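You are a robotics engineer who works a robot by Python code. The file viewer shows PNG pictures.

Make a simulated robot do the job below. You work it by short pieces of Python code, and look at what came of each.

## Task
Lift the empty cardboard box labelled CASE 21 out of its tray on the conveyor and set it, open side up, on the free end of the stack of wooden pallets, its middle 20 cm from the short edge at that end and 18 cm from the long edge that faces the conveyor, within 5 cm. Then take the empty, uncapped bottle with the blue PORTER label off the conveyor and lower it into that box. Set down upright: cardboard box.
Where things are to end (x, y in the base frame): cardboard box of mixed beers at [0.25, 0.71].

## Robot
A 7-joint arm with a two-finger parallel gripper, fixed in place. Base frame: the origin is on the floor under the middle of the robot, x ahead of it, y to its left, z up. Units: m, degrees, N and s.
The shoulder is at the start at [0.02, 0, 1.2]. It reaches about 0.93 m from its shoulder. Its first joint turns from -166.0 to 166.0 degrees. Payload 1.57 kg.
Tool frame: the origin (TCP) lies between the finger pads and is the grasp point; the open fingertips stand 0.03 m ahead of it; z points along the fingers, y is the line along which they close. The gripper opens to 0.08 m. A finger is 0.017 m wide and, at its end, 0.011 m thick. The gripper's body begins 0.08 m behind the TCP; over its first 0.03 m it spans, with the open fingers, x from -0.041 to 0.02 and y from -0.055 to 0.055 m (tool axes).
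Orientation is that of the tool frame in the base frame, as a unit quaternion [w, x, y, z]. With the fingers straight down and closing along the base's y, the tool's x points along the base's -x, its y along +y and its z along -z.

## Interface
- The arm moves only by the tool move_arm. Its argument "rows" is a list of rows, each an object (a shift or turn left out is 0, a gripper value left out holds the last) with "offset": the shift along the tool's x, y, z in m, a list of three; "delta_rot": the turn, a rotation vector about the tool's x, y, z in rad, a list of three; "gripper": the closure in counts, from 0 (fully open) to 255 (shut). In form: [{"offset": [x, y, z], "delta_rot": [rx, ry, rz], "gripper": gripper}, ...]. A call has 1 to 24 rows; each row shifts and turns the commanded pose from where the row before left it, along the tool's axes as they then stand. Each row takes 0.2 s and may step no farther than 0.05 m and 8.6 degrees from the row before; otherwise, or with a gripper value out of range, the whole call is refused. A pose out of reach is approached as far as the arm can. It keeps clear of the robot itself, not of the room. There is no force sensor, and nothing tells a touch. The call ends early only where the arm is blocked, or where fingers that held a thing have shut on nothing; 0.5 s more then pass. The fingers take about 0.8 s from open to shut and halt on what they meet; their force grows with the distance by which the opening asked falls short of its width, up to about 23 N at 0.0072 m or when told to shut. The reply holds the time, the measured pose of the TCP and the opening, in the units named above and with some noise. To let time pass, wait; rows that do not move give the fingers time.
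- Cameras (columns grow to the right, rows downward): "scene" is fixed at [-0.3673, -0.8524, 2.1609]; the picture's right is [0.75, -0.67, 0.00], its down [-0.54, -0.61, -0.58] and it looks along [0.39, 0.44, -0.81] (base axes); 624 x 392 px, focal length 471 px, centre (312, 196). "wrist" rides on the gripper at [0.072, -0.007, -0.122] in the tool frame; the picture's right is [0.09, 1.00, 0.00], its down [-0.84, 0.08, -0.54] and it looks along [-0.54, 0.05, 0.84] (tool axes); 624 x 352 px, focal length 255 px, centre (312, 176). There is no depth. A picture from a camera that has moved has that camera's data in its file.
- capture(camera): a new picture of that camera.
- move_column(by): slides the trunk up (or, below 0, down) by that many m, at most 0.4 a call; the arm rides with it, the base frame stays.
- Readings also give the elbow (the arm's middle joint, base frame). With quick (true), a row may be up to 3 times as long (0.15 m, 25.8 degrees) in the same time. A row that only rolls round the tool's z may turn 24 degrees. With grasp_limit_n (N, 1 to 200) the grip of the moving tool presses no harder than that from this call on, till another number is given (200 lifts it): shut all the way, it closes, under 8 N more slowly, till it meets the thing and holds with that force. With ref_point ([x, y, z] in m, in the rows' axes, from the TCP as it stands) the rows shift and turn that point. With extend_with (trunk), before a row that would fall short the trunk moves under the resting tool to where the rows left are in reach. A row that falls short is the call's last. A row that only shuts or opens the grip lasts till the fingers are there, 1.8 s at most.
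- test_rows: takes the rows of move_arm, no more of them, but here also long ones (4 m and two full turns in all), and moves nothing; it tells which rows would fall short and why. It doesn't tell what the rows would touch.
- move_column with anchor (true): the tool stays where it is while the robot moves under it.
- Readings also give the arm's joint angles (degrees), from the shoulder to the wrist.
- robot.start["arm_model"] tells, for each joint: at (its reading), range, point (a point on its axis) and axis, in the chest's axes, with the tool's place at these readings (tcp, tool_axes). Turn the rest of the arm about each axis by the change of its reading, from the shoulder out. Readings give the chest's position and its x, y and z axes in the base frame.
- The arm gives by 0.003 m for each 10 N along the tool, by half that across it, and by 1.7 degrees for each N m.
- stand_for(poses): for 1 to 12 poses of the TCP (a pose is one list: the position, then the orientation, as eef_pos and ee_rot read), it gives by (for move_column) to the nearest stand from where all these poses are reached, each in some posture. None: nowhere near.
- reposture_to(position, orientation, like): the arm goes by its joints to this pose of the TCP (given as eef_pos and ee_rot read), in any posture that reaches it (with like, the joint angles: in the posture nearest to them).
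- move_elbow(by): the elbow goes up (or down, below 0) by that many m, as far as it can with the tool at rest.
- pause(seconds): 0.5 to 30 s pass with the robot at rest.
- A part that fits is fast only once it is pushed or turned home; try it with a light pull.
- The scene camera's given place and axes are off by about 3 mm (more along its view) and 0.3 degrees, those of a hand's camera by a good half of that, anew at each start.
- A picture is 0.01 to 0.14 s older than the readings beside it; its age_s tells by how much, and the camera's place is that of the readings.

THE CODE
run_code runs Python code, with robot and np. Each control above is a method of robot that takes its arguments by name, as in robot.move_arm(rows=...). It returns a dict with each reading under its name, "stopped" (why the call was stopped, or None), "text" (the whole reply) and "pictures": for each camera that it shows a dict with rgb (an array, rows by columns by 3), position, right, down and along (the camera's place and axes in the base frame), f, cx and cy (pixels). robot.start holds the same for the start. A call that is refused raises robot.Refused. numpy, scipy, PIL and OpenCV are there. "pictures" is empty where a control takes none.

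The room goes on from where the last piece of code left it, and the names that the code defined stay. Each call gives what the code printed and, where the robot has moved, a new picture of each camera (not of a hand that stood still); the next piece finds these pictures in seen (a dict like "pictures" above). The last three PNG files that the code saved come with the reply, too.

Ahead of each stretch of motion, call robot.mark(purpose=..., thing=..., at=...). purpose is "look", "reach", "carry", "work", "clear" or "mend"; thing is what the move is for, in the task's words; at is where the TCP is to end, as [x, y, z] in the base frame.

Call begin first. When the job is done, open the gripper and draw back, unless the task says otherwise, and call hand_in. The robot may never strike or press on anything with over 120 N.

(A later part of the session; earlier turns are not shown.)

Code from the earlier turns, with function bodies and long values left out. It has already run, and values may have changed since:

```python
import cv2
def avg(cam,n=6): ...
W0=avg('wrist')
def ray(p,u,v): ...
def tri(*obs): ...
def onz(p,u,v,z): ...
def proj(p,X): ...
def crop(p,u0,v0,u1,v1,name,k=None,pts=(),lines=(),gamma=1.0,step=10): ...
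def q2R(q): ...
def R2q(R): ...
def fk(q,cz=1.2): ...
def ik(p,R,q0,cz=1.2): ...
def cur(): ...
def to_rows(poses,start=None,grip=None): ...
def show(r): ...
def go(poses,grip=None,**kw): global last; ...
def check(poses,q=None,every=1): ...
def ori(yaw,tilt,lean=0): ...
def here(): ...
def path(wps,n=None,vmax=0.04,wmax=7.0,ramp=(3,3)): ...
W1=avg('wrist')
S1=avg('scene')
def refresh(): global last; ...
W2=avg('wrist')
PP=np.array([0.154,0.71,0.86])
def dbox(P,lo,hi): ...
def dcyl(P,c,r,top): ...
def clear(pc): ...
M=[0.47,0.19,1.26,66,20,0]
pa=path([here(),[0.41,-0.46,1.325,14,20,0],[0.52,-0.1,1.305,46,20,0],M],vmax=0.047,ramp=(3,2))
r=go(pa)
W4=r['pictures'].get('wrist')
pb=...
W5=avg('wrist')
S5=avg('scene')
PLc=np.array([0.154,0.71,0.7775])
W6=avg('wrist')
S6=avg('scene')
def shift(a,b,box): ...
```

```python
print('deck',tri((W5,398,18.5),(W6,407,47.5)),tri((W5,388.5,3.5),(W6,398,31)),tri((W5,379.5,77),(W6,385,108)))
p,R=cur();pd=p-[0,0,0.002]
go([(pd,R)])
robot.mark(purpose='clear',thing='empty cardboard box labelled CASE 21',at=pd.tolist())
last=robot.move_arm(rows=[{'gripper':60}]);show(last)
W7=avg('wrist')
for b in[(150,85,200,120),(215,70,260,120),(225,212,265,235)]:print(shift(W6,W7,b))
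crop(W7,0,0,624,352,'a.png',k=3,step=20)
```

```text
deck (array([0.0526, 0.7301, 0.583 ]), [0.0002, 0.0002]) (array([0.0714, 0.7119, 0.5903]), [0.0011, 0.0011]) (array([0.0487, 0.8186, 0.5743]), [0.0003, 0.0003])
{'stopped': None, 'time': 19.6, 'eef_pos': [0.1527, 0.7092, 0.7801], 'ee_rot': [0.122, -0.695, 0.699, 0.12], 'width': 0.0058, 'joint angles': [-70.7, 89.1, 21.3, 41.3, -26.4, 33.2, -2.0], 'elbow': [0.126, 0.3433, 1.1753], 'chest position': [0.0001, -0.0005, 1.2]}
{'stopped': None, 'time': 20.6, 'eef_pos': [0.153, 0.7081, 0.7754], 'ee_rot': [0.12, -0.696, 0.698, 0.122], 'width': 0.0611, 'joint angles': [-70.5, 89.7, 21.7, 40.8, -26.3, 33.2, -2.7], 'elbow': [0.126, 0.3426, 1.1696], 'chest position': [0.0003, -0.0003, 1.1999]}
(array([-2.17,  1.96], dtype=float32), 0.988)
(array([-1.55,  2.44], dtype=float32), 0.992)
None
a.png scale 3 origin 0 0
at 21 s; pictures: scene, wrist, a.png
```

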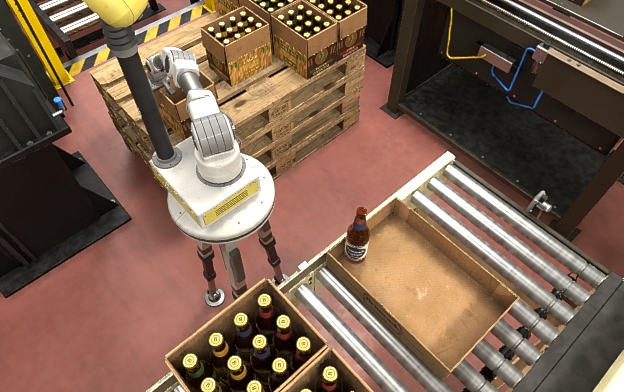

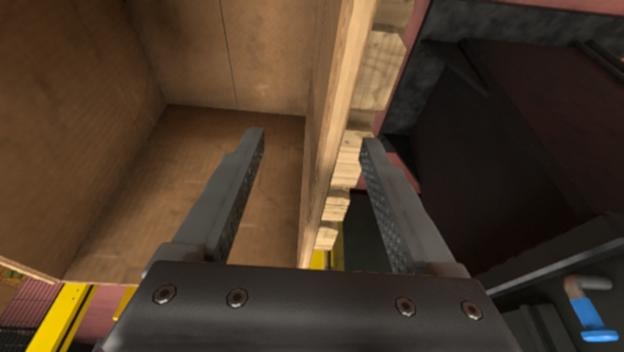

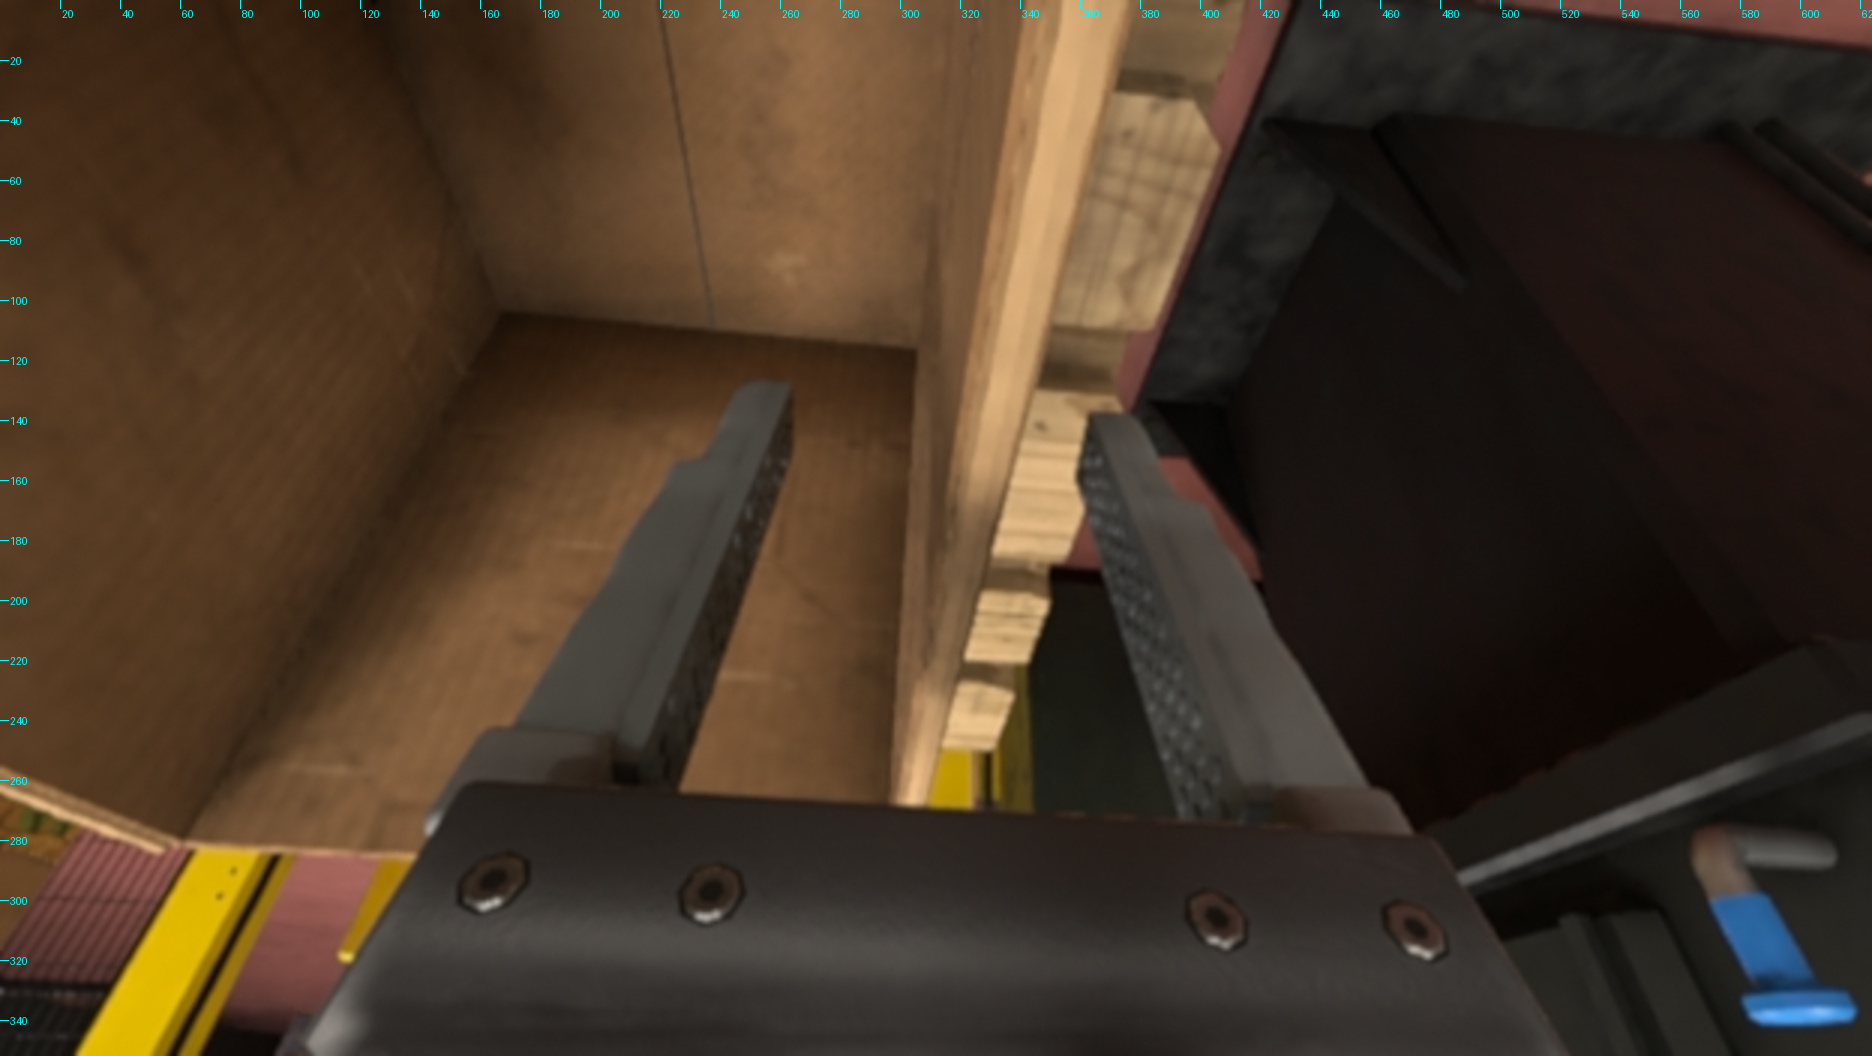

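```python
S7=avg('scene');refresh()
print('top',tri((S7,361.6,211),(W1,596,98.5)))
def rings(c,prof):
    L=[]
    for z,r in prof:
        P=[[c[0]+r*np.cos(a),c[1]+r*np.sin(a),z] for a in np.linspace(0,2*np.pi,25)];L+=list(zip(P[:-1],P[1:]))
    return L
for z in (1.2,1.21,1.215,1.22): print(z,onz(W1,596,98.5,z),onz(S7,361.6,211,z),np.linalg.norm(onz(W1,571,107,z)-onz(W1,620,89,z)))
c=[0.141,-0.457];prof=[(0.984,.03),(1.11,.03),(1.213,.013)]
crop(S7,335,195,385,270,'a.png',lines=rings(c,prof));crop(W1,450,0,624,130,'b.png',gamma=0.7,lines=rings(c,prof))
GB=np.array([0.141,-0.457,1.185]);zb=ori(-75,20).apply([0,0,1]);PB=GB-0.11*zb;print(PB)
M2=[0.41,0.17,1.25,25,20,0]
def mk():
    return path([here(),[0.153,0.675,0.885,90,20,0],[0.27,0.48,1.09,64,20,0],M2],vmax=0.047,wmax=8,ramp=(3,2))
pa=mk();pb=path([M2,[0.39,-0.16,1.33,-25,20,0],[0.2,-0.375,1.335,-64,20,0],[*PB,-75,20,0]],vmax=0.047,wmax=8,ramp=(2,3))
print(len(pa),len(pb));check(pa+pb+[(GB,ori(-75,20))],every=5)
print(robot.test_rows(rows=to_rows((pa+pb)[1::2]+[(GB,ori(-75,20))]))['text'])
```

```text
pose [ 0.153   0.7081  0.7754 89.8681 19.6967  0.1873]
top (array([ 0.14  , -0.4605,  1.2178]), [0.0031, 0.0031])
1.2 [ 0.1454 -0.4449  1.2   ] [ 0.1531 -0.4522  1.2   ] 0.023020208513391028
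1.21 [ 0.1404 -0.4546  1.21  ] [ 0.1477 -0.4564  1.21  ] 0.021816049138191834
1.215 [ 0.1379 -0.4595  1.215 ] [ 0.145  -0.4585  1.215 ] 0.021110187114282065
1.22 [ 0.1355 -0.4643  1.22  ] [ 0.1423 -0.4606  1.22  ] 0.02047071078394689
a.png scale 14 origin 335 195
b.png scale 8 origin 450 0
[ 0.13126265 -0.42065973  1.28836619]
20 19
0 [0.153 0.706 0.784] [-70.  88.  21.  43. -26.  32.  -2.] 0.0 wrist dist 0.676
5 [0.172 0.628 0.957] [-63.  55.  19.  83. -25.  26.   6.] 0.0 wrist dist 0.571
10 [0.274 0.472 1.096] [-48.  26.  17. 107. -15.  28.  11.] 0.0 wrist dist 0.472
15 [0.362 0.287 1.205] [-29.   4.  11. 116.  -2.  40.   2.] 0.0 wrist dist 0.428
20 [0.41  0.159 1.254] [-20.  -3.   2. 115.   1.  48.  -2.] 0.0 wrist dist 0.434
25 [ 0.402 -0.04   1.312] [ -7. -11. -11. 112.  -3.  58.   3.] 0.0 wrist dist 0.446
30 [ 0.342 -0.25   1.333] [  8.  -8. -26. 106.  -6.  62.   8.] 0.0 wrist dist 0.478
35 [ 0.174 -0.394  1.325] [ 21.  -6. -43. 105.  -6.  60.   5.] 0.0 wrist dist 0.483
39 [ 0.141 -0.457  1.185] [ 37.  12. -43. 113.  15.  39. -13.] 0.0 wrist dist 0.442
every row is in reach
at 21 s; pictures: scene, wrist, a.png, b.png
```

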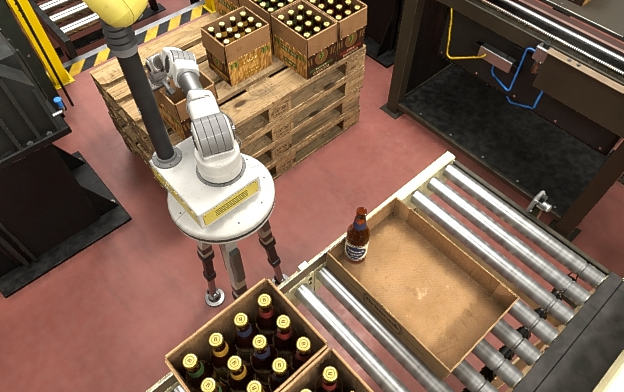

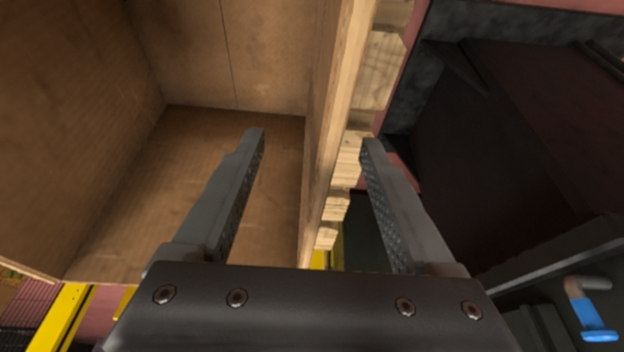

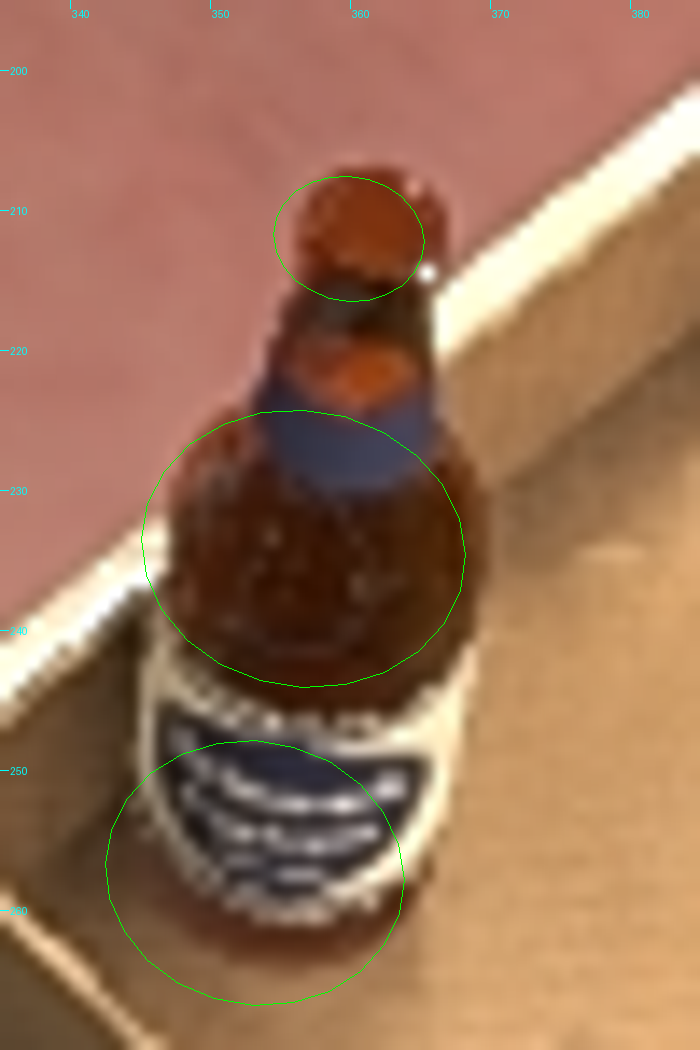

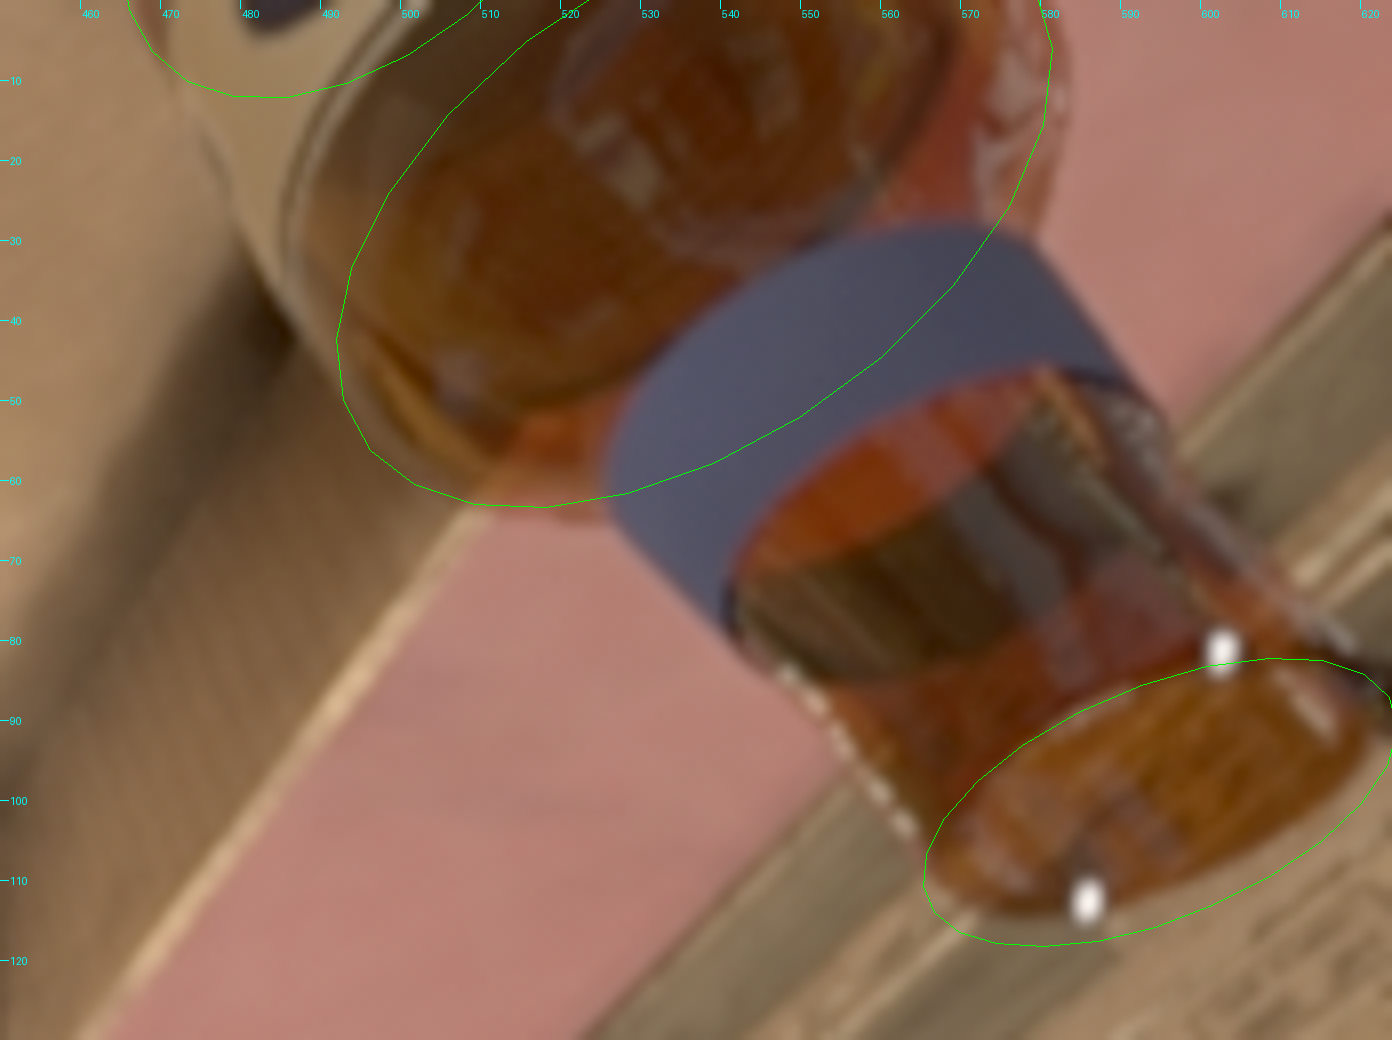

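```python
YB=-20
GB=np.array([0.141,-0.455,1.185]);PB=GB+[0,0.002,0.09]
M2=[0.49,0.24,1.21,55,20,0]
pa=path([here(),[0.155,0.68,0.885,90,20,0],[0.33,0.51,1.07,76,20,0],M2],vmax=0.047,ramp=(3,2))
wb=[[0.49,-0.16,1.31,20,20,0],[0.26,-0.41,1.335,-12,20,0],[*PB,YB,20,0]]
pb=path([M2]+wb,vmax=0.047,ramp=(2,3))
print(len(pa),len(pb));check(pa+pb+[(GB,ori(YB,20))],every=5)
t=robot.test_rows(rows=to_rows((pa+pb)[1::2]+[(GB,ori(YB,20))]))['text'];print(t)
if t.startswith('every') and max(len(pa),len(pb))<=24:
    robot.mark(purpose='clear',thing='empty cardboard box labelled CASE 21',at=M2[:3])
    r=go(pa)
    if r['stopped'] is None:
        W8=robot.capture(camera='wrist')['pictures']['wrist']
        robot.mark(purpose='reach',thing='empty, uncapped bottle with the blue PORTER label',at=GB.tolist())
        go(path([here()]+wb,vmax=0.047,ramp=(2,3)))
        W9=avg('wrist');S9=avg('scene')
        crop(W8,0,0,624,352,'a.png',k=3,step=20);crop(W9,0,0,624,352,'b.png',k=3,step=20,lines=rings(GB,[(0.984,.03),(1.11,.03),(1.21,.012)]));crop(S9,80,0,380,200,'c.png')
```

```text
20 23
0 [0.153 0.707 0.784] [-70.  88.  21.  43. -26.  33.  -2.] 0.0 wrist dist 0.676
5 [0.184 0.641 0.95 ] [-61.  58.  21.  78. -25.  29.   2.] 0.0 wrist dist 0.588
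10 [0.326 0.515 1.066] [-38.  39.  26.  93. -18.  33.  -6.] 0.0 wrist dist 0.532
15 [0.436 0.349 1.167] [-12.  24.  31.  99.  -6.  41. -21.] 0.0 wrist dist 0.505
20 [0.49  0.229 1.213] [  2.  18.  29.  99.   1.  48. -31.] 0.0 wrist dist 0.509
25 [0.49  0.03  1.271] [ 21.   7.  21. 101.  12.  57. -45.] 0.0 wrist dist 0.498
30 [ 0.486 -0.19   1.314] [ 36.  11.   9.  88.  13.  67. -48.] 0.0 wrist dist 0.552
35 [ 0.343 -0.357  1.332] [ 52.   9.  -3.  88.  17.  71. -55.] 0.0 wrist dist 0.55
40 [ 0.165 -0.447  1.291] [ 68.   9. -14.  95.  22.  68. -70.] 0.0 wrist dist 0.525
43 [ 0.141 -0.455  1.185] [ 71.  15. -14. 106.  27.  54. -80.] 0.0 wrist dist 0.474
every row is in reach
{'stopped': None, 'time': 25.1, 'eef_pos': [0.492, 0.2388, 1.2081], 'ee_rot': [0.156, -0.456, 0.872, 0.085], 'width': 0.0611, 'joint angles': [4.4, 20.0, 33.3, 97.9, -0.8, 47.4, -29.2], 'elbow': [0.1747, 0.009, 1.5273], 'chest position': [0.0005, 0.0005, 1.1997]}
{'stopped': None, 'time': 30.2, 'eef_pos': [0.1382, -0.4507, 1.2787], 'ee_rot': [0.172, 0.17, 0.97, -0.034], 'width': 0.0611, 'joint angles': [75.6, 9.0, -9.3, 97.1, 21.4, 66.3, -72.1], 'elbow': [0.0362, -0.0894, 1.5516], 'chest position': [0.0004, 0.0004, 1.1994]}
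a.png scale 3 origin 0 0
b.png scale 3 origin 0 0
c.png scale 4 origin 80 0
at 30 s; pictures: scene, wrist, a.png, b.png, c.png
```

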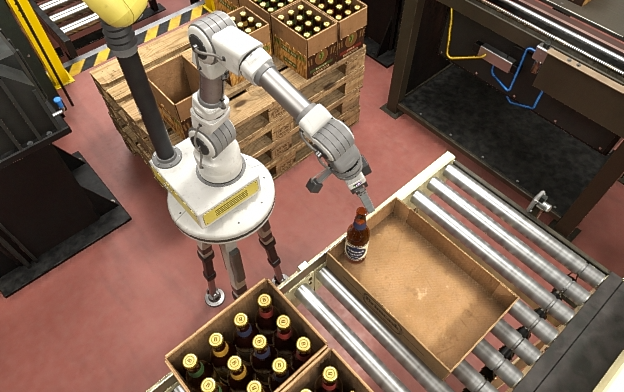

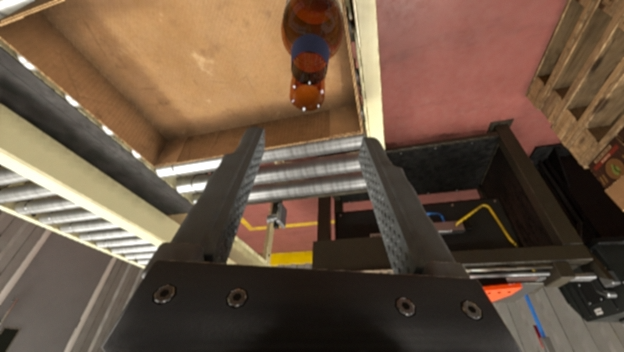

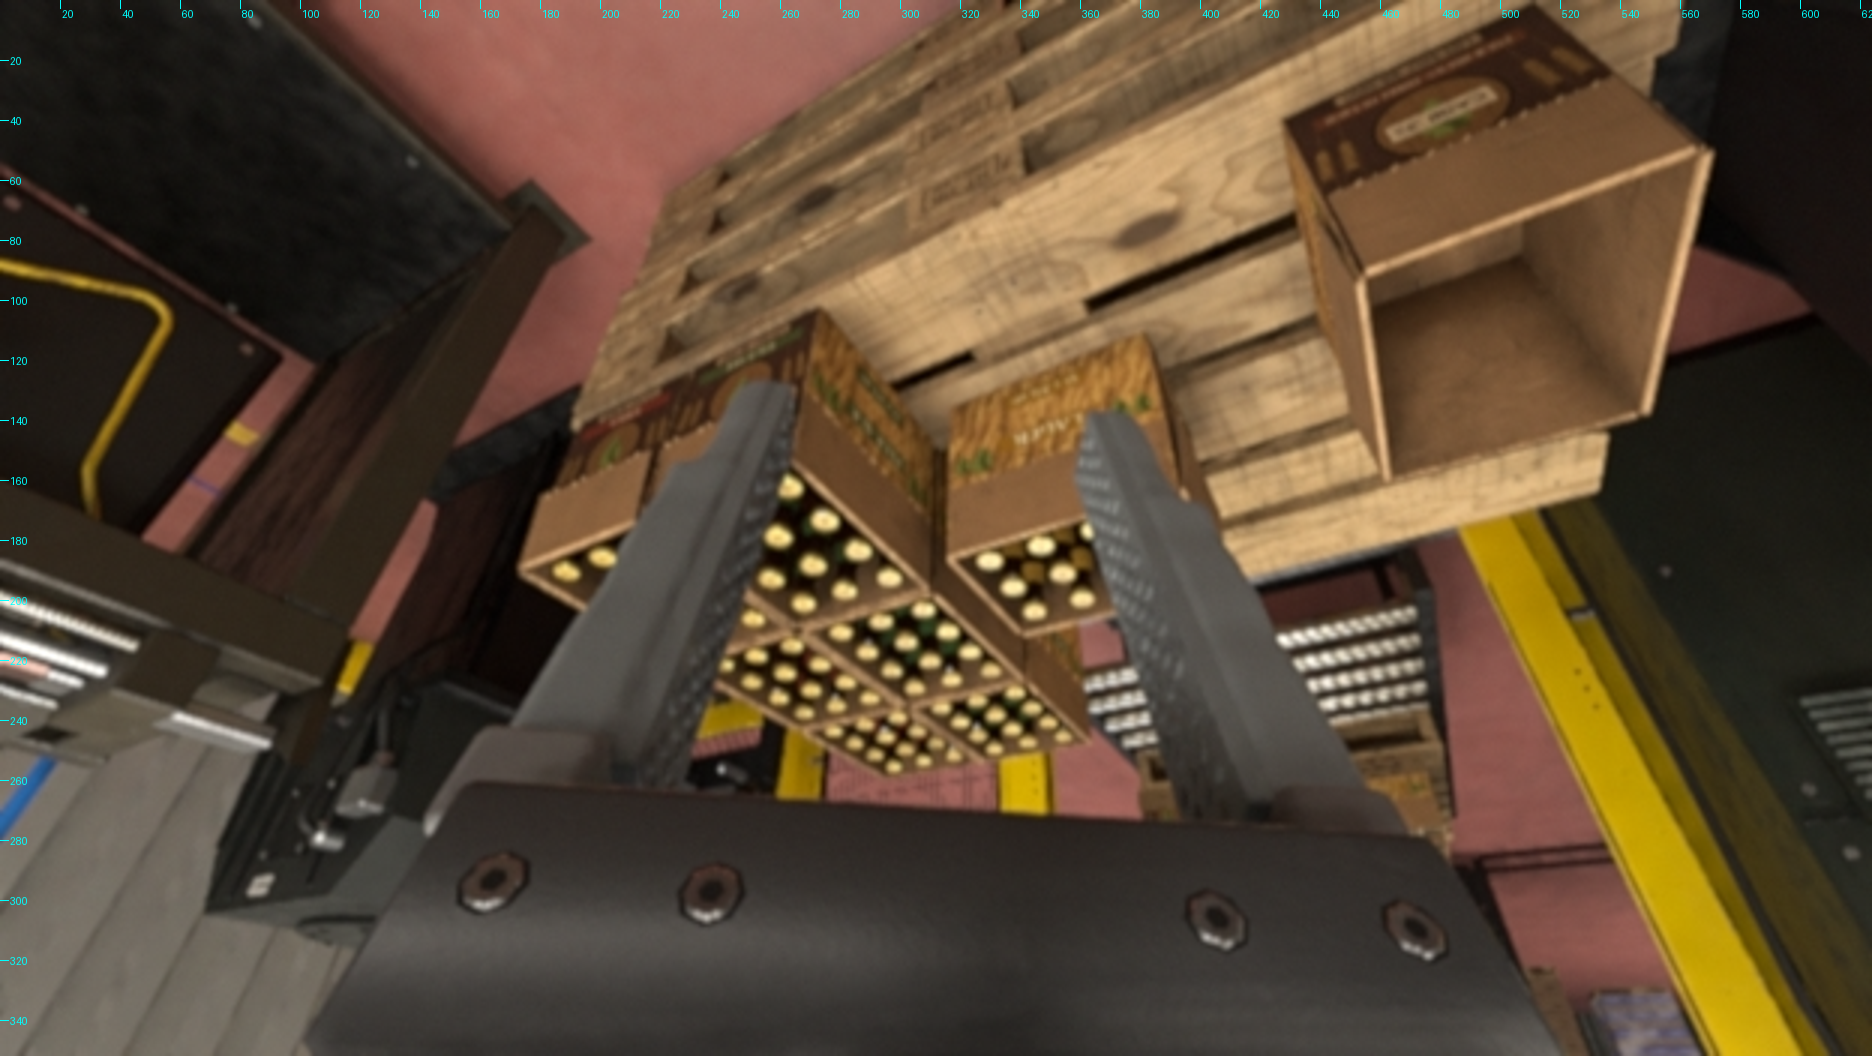

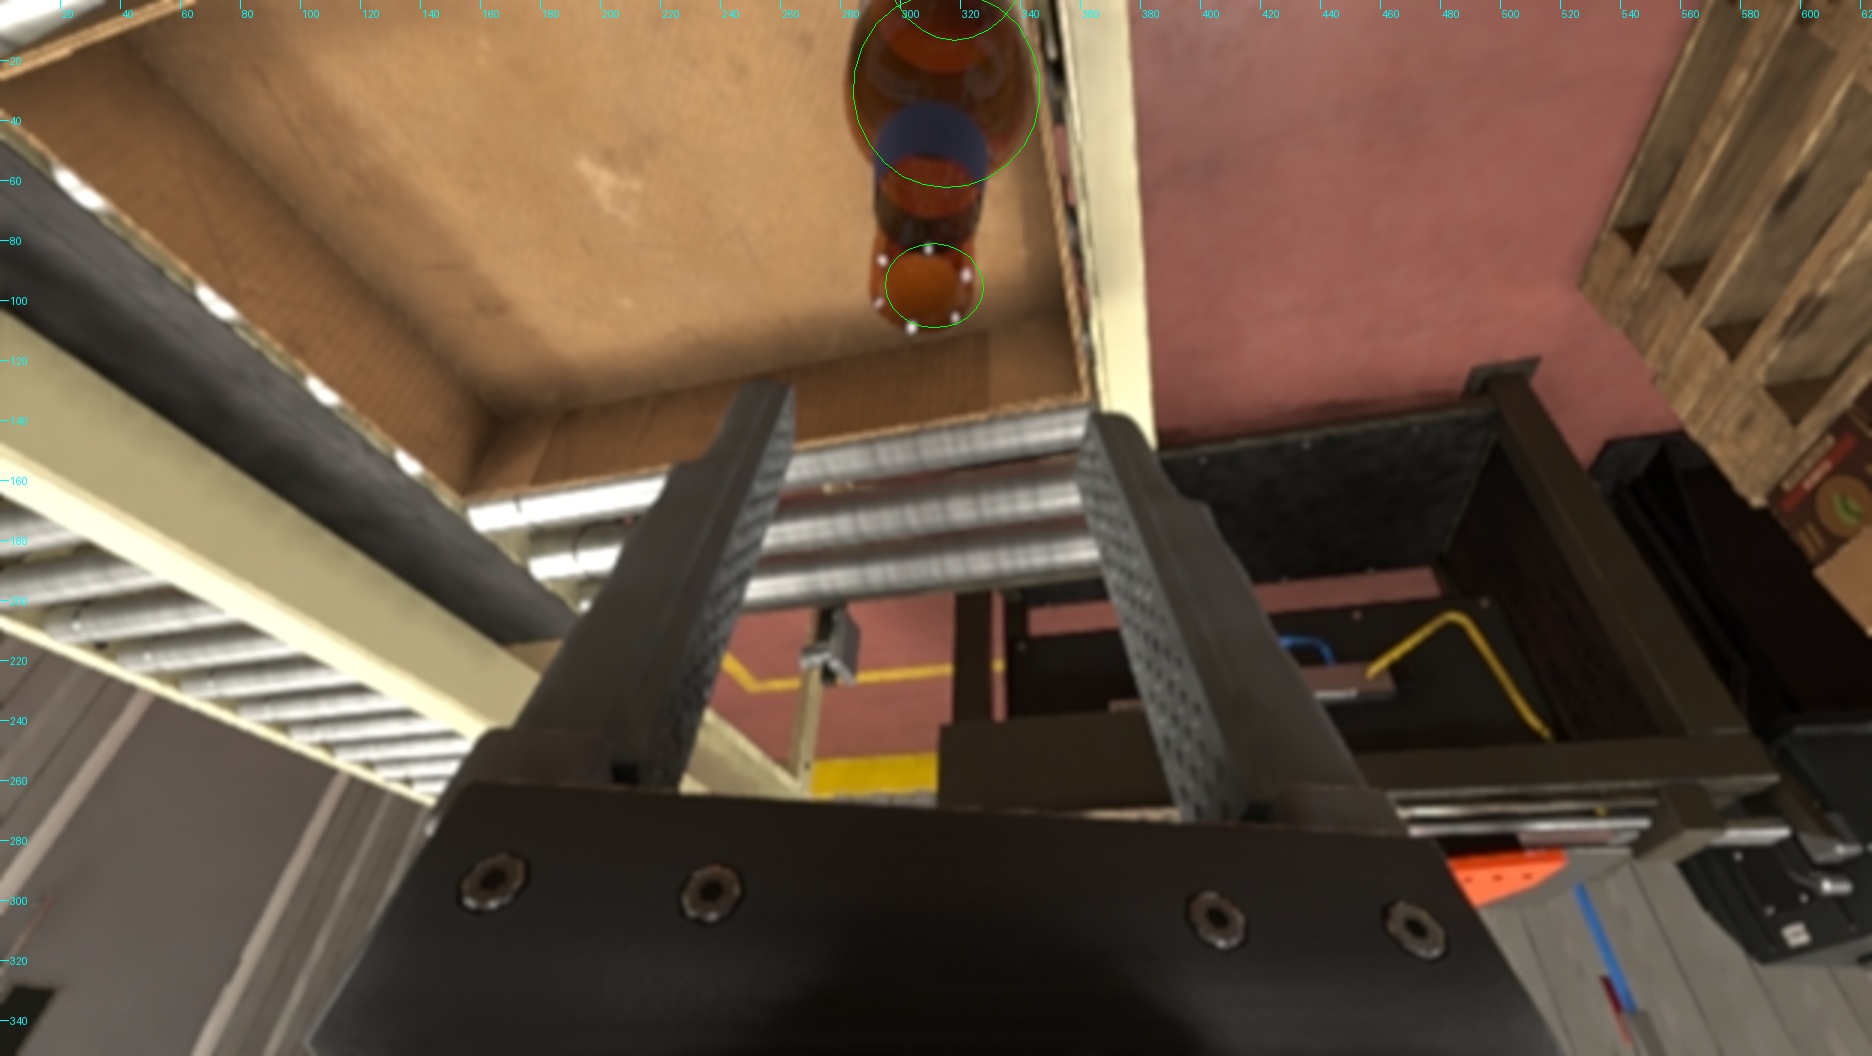

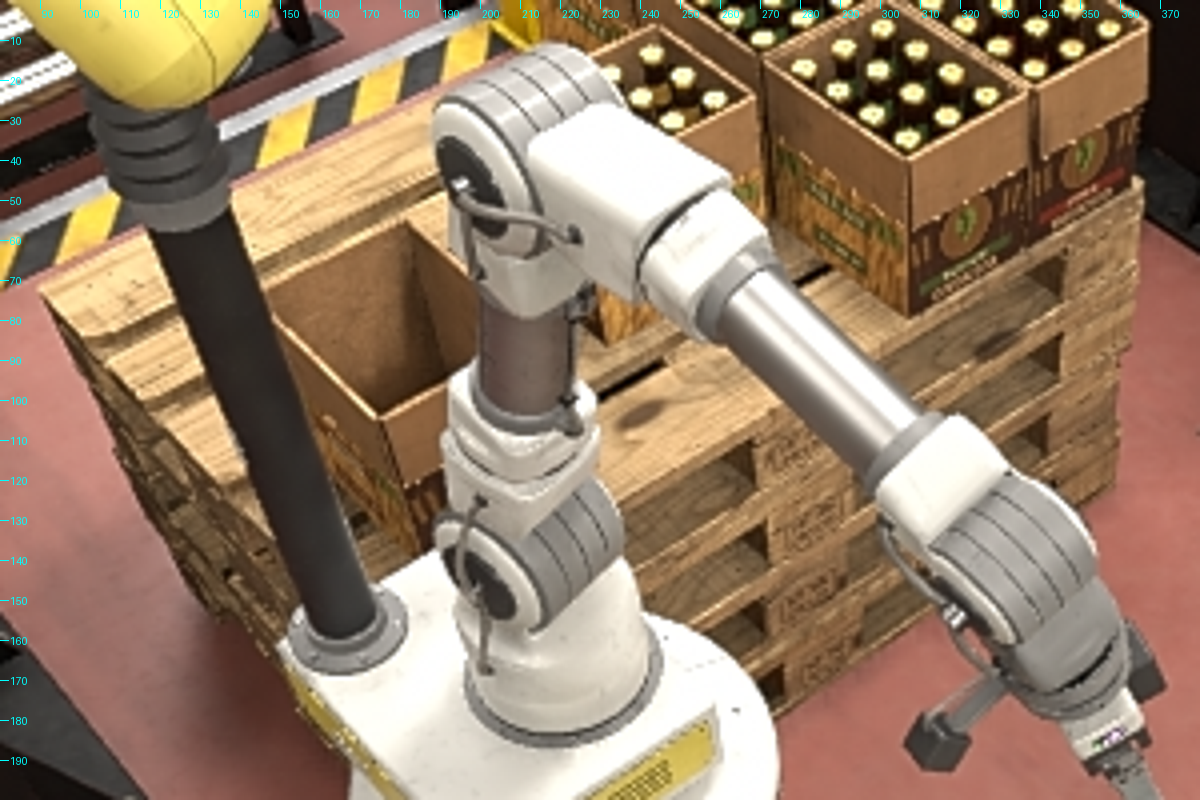

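```python
C=np.array([onz(W8,u/3,v/3,0.813) for u,v in[(1361,275),(1708,147),(1649,415),(1386,480)]]);print(C,'centre',C.mean(0))
print('near edge',[onz(W8,u/3,v/3,0.576) for u,v in[(1020,197),(1350,22)]],'short edge',[onz(W8,u/3,v/3,0.576) for u,v in[(1680,20),(1608,436),(1600,490)]])
print('mouth',tri((W9,307.5,96.3),(W1,596,98.5)),tri((W9,307.5,96.3),(W1,596,98.5),(S9,361.6,211)))
print([onz(W9,307.5,96.3,z) for z in(1.208,1.212,1.216)],np.linalg.norm(onz(W9,289.5,95,1.209)-onz(W9,325.5,97,1.209)))
print(np.round(here(),4))
# finger centre line in the hand camera
p,R=cur();print([proj(W9,p+R.apply([0.0085,s*0.0305,0.03])).round(1) for s in(-1,1)])
crop(W9,230,0,400,170,'a.png',gamma=0.7)
```

```text
[[0.3465 0.5778 0.813 ]
 [0.151  0.5807 0.813 ]
 [0.1505 0.8429 0.813 ]
 [0.3518 0.8322 0.813 ]] centre [0.24995 0.7084  0.813  ]
near edge [array([0.5848, 0.5329, 0.576 ]), array([0.2829, 0.5253, 0.576 ])] short edge [array([0.0508, 0.6537, 0.576 ]), array([0.0514, 1.2061, 0.576 ]), array([0.0498, 1.3321, 0.576 ])]
mouth (array([ 0.139 , -0.4572,  1.2126]), [0.0001, 0.0001]) (array([ 0.1412, -0.4577,  1.2131]), [0.0022, 0.0022, 0.0043])
[array([ 0.142 , -0.4584,  1.208 ]), array([ 0.1393, -0.4574,  1.212 ]), array([ 0.1365, -0.4564,  1.216 ])] 0.026600187969260697
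[  0.1382  -0.4507   1.2787 -19.9574  20.1857  -0.4283]
[array([265.7, 125.9]), array([360.9, 134. ])]
a.png scale 6 origin 230 0
at 30 s; pictures: a.png
```

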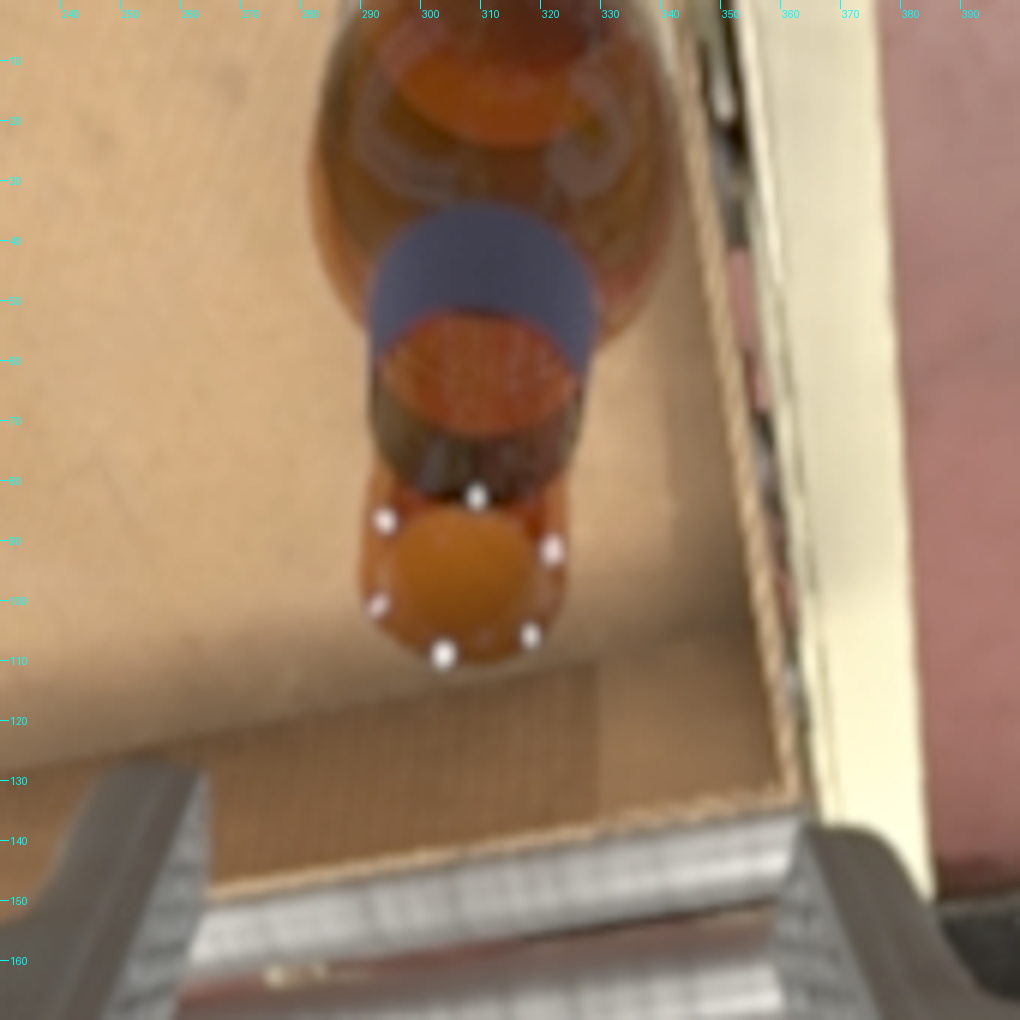

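```python
GB=np.array([0.139,-0.457,1.187])
robot.mark(purpose='reach',thing='empty, uncapped bottle with the blue PORTER label',at=GB.tolist())
pp=path([here(),[*GB,YB,20,0]],vmax=0.025,ramp=(1,3))
go(pp+[pp[-1]],grip=[None]*len(pp)+[255])
W10=avg('wrist');S10=avg('scene');Bp,BR=cur()
crop(W10,180,0,450,280,'a.png',gamma=0.7);crop(S10,300,160,410,280,'b.png')
```

```text
{'stopped': None, 'time': 32.6, 'eef_pos': [0.139, -0.4568, 1.1865], 'ee_rot': [0.171, 0.175, 0.969, -0.029], 'width': 0.0309, 'joint angles': [76.0, 14.5, -9.2, 105.9, 25.5, 53.8, -78.4], 'elbow': [0.0423, -0.1215, 1.5367], 'chest position': [0.0004, 0.0004, 1.1994]}
a.png scale 3 origin 180 0
b.png scale 9 origin 300 160
at 33 s; pictures: scene, wrist, a.png, b.png
```

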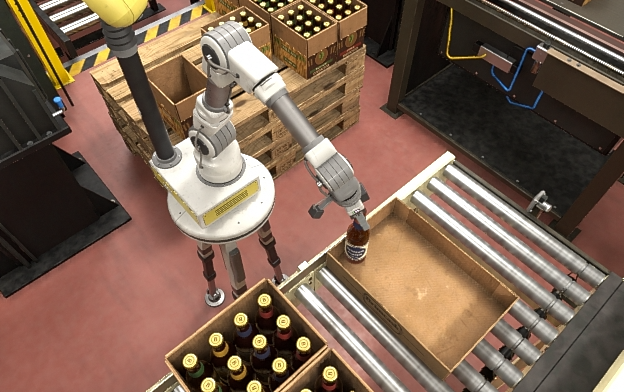

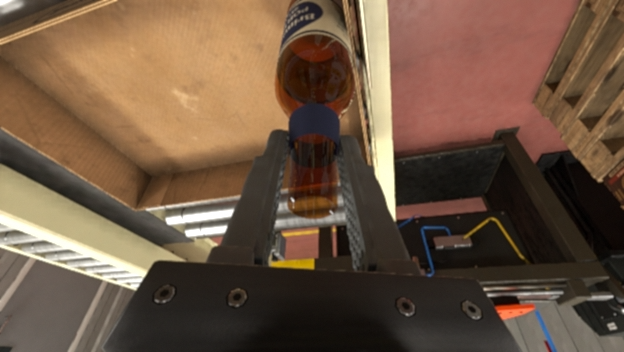

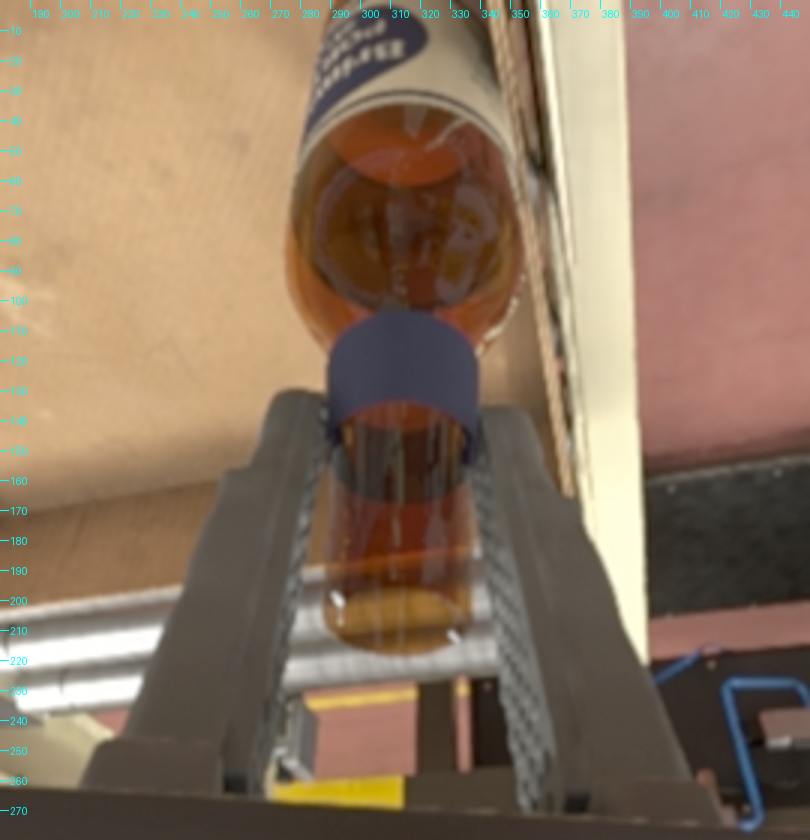

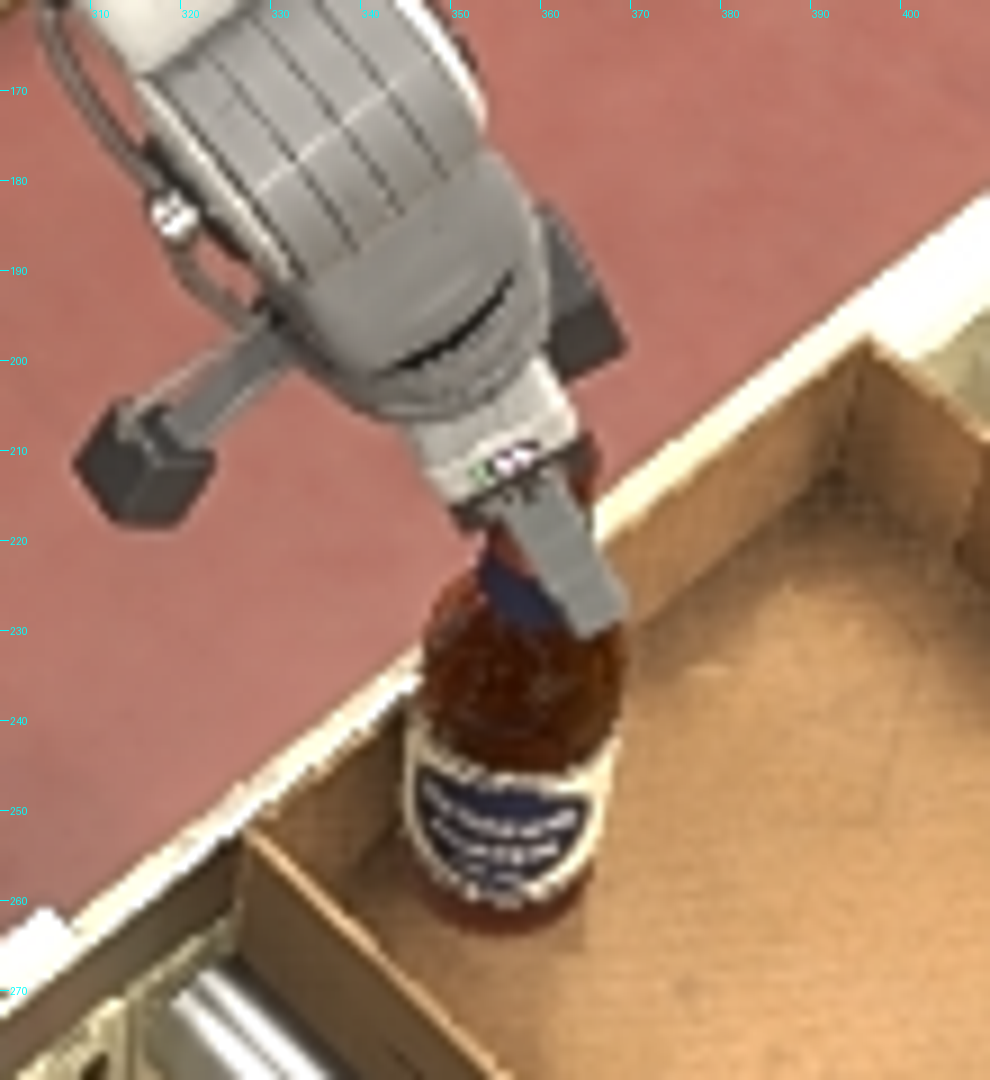

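```python
LB=np.array([0.142,-0.458,1.30])
robot.mark(purpose='carry',thing='empty, uncapped bottle with the blue PORTER label',at=LB.tolist())
go(path([here(),[*LB,YB,20,0]],vmax=0.03,ramp=(3,2)))
W11=avg('wrist');S11=avg('scene')
print([shift(W10,W11,b) for b in[(288,2,335,40),(293,100,335,145)]])
crop(W11,180,0,450,280,'a.png',gamma=0.7);crop(S11,300,120,410,280,'b.png')
```

```text
{'stopped': None, 'time': 34.4, 'eef_pos': [0.1411, -0.4595, 1.2998], 'ee_rot': [0.171, 0.17, 0.97, -0.032], 'width': 0.0309, 'joint angles': [74.4, 9.9, -10.5, 92.3, 21.0, 70.2, -70.7], 'elbow': [0.0398, -0.0922, 1.5477], 'chest position': [0.0004, 0.0003, 1.1994]}
[(array([-0.17,  0.15], dtype=float32), 0.861), (array([-1.21,  0.72], dtype=float32), 0.457)]
a.png scale 3 origin 180 0
b.png scale 6 origin 300 120
at 34 s; pictures: scene, wrist, a.png, b.png
```

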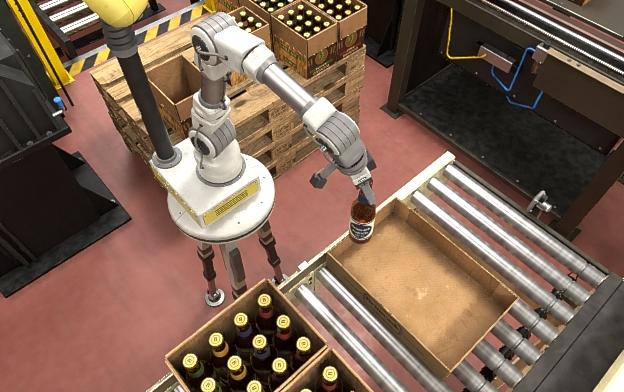

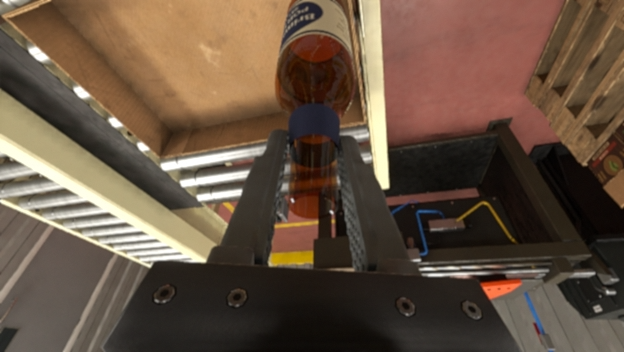

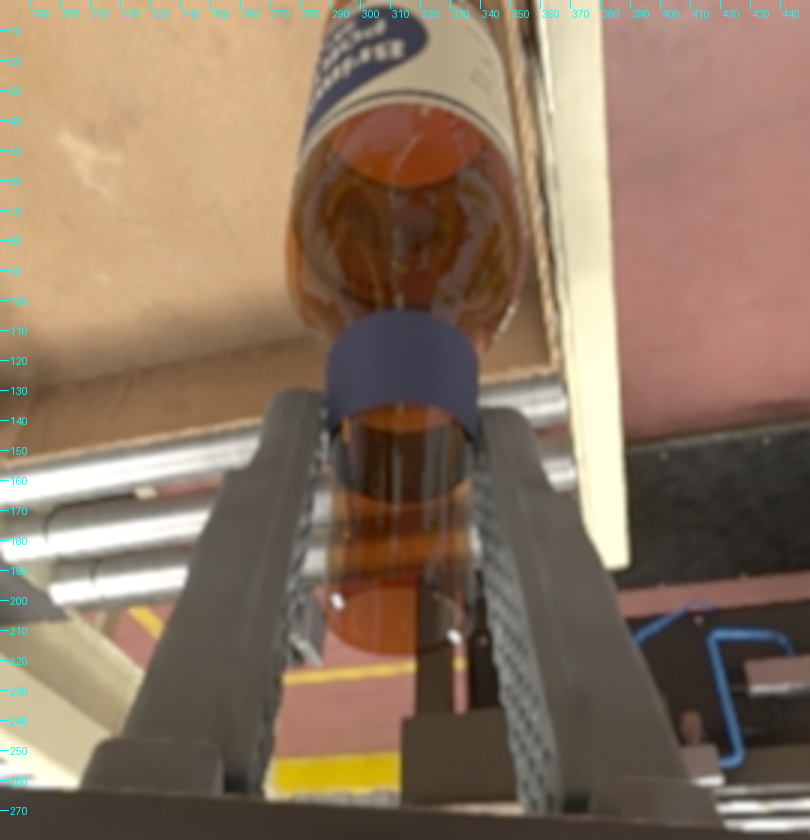

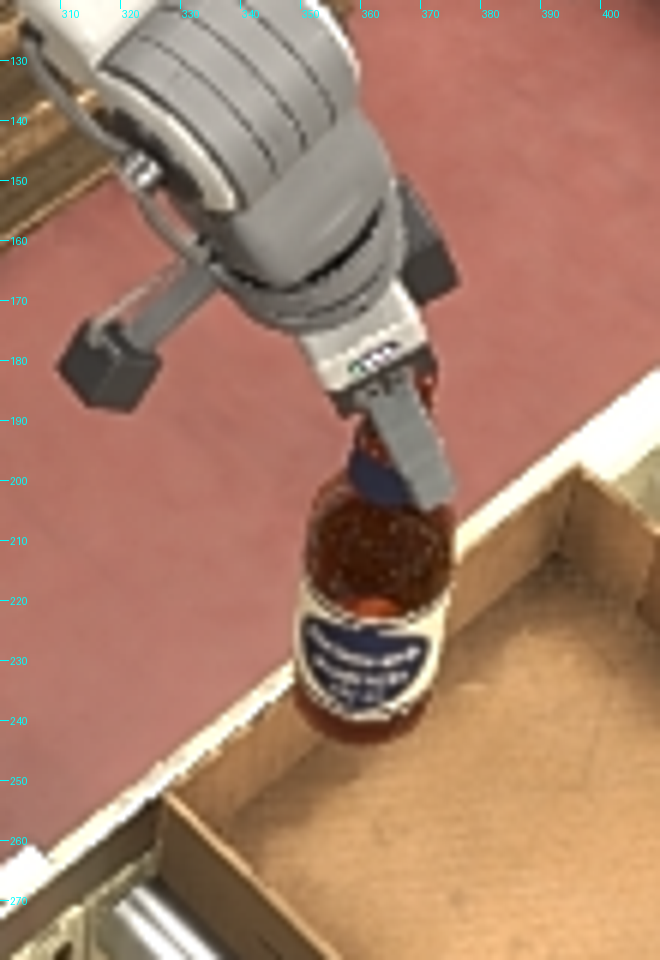

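```python
TB=np.array([0.24,0.68,0.784]);YP=76
M3=[0.49,0.14,1.26,42,20,0]
pa=path([here(),[0.40,-0.28,1.32,6,20,0],M3],vmax=0.046,ramp=(3,3))
wb=[[0.38,0.49,1.17,65,20,0],[TB[0],TB[1],1.065,YP,20,0]]
pb=path([M3]+wb,vmax=0.046,ramp=(3,3))
print(len(pa),len(pb));check(pa+pb+[(TB,ori(YP,20))],every=5)
t=robot.test_rows(rows=to_rows((pa+pb)[1::2]+[(TB,ori(YP,20))]))['text'];print(t)
if t.startswith('every') and max(len(pa),len(pb))<=24:
    robot.mark(purpose='carry',thing='empty, uncapped bottle with the blue PORTER label',at=TB.tolist())
    r=go(pa)
    if r['stopped'] is None and r['width']>0.029:
        go(path([here()]+wb,vmax=0.046,ramp=(3,3)))
    W12=avg('wrist');S12=avg('scene')
    print(shift(W10,W12,(288,2,335,40)))
    crop(W12,0,0,624,352,'a.png',k=3,step=20,lines=[(C[2],C[3])]);crop(S12,100,0,300,170,'b.png')
```

```text
20 18
0 [ 0.149 -0.457  1.301] [ 74.  10. -10.  92.  21.  70. -70.] 0.0 wrist dist 0.535
5 [ 0.317 -0.37   1.317] [ 59.   8.   0.  92.  17.  69. -58.] 0.0 wrist dist 0.536
10 [ 0.439 -0.185  1.315] [ 43.   4.  13.  97.  15.  66. -51.] 0.0 wrist dist 0.517
15 [0.485 0.034 1.281] [ 27.   6.  27. 101.  10.  57. -38.] 0.0 wrist dist 0.497
20 [0.489 0.148 1.259] [ 16.  11.  33. 100.   4.  53. -29.] 0.0 wrist dist 0.502
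25 [0.448 0.321 1.224] [ -5.  20.  36.  96.  -8.  49. -12.] 0.0 wrist dist 0.519
30 [0.369 0.512 1.161] [-33.  36.  33.  83. -22.  47.   3.] 0.0 wrist dist 0.571
35 [0.257 0.662 1.078] [-55.  54.  29.  63. -29.  49.  10.] 0.0 wrist dist 0.633
38 [0.24  0.68  0.784] [-63.  87.  22.  47. -34.  31.  12.] 0.0 wrist dist 0.67
every row is in reach
{'stopped': None, 'time': 38.8, 'eef_pos': [0.4906, 0.1406, 1.2631], 'ee_rot': [0.163, -0.352, 0.919, 0.064], 'width': 0.0309, 'joint angles': [17.8, 10.5, 34.2, 99.7, 4.1, 53.8, -28.8], 'elbow': [0.1153, -0.0117, 1.5501], 'chest position': [0.0004, 0.0004, 1.1999]}
{'stopped': None, 'time': 43.0, 'eef_pos': [0.2367, 0.6808, 1.0643], 'ee_rot': [0.136, -0.607, 0.776, 0.108], 'width': 0.0309, 'joint angles': [-58.3, 57.3, 29.0, 59.2, -29.7, 49.5, 10.7], 'elbow': [0.1736, 0.2808, 1.369], 'chest position': [0.0005, 0.0005, 1.1999]}
(array([ 0.02, -0.09], dtype=float32), 0.871)
a.png scale 3 origin 0 0
b.png scale 6 origin 100 0
at 43 s; pictures: scene, wrist, a.png, b.png
```

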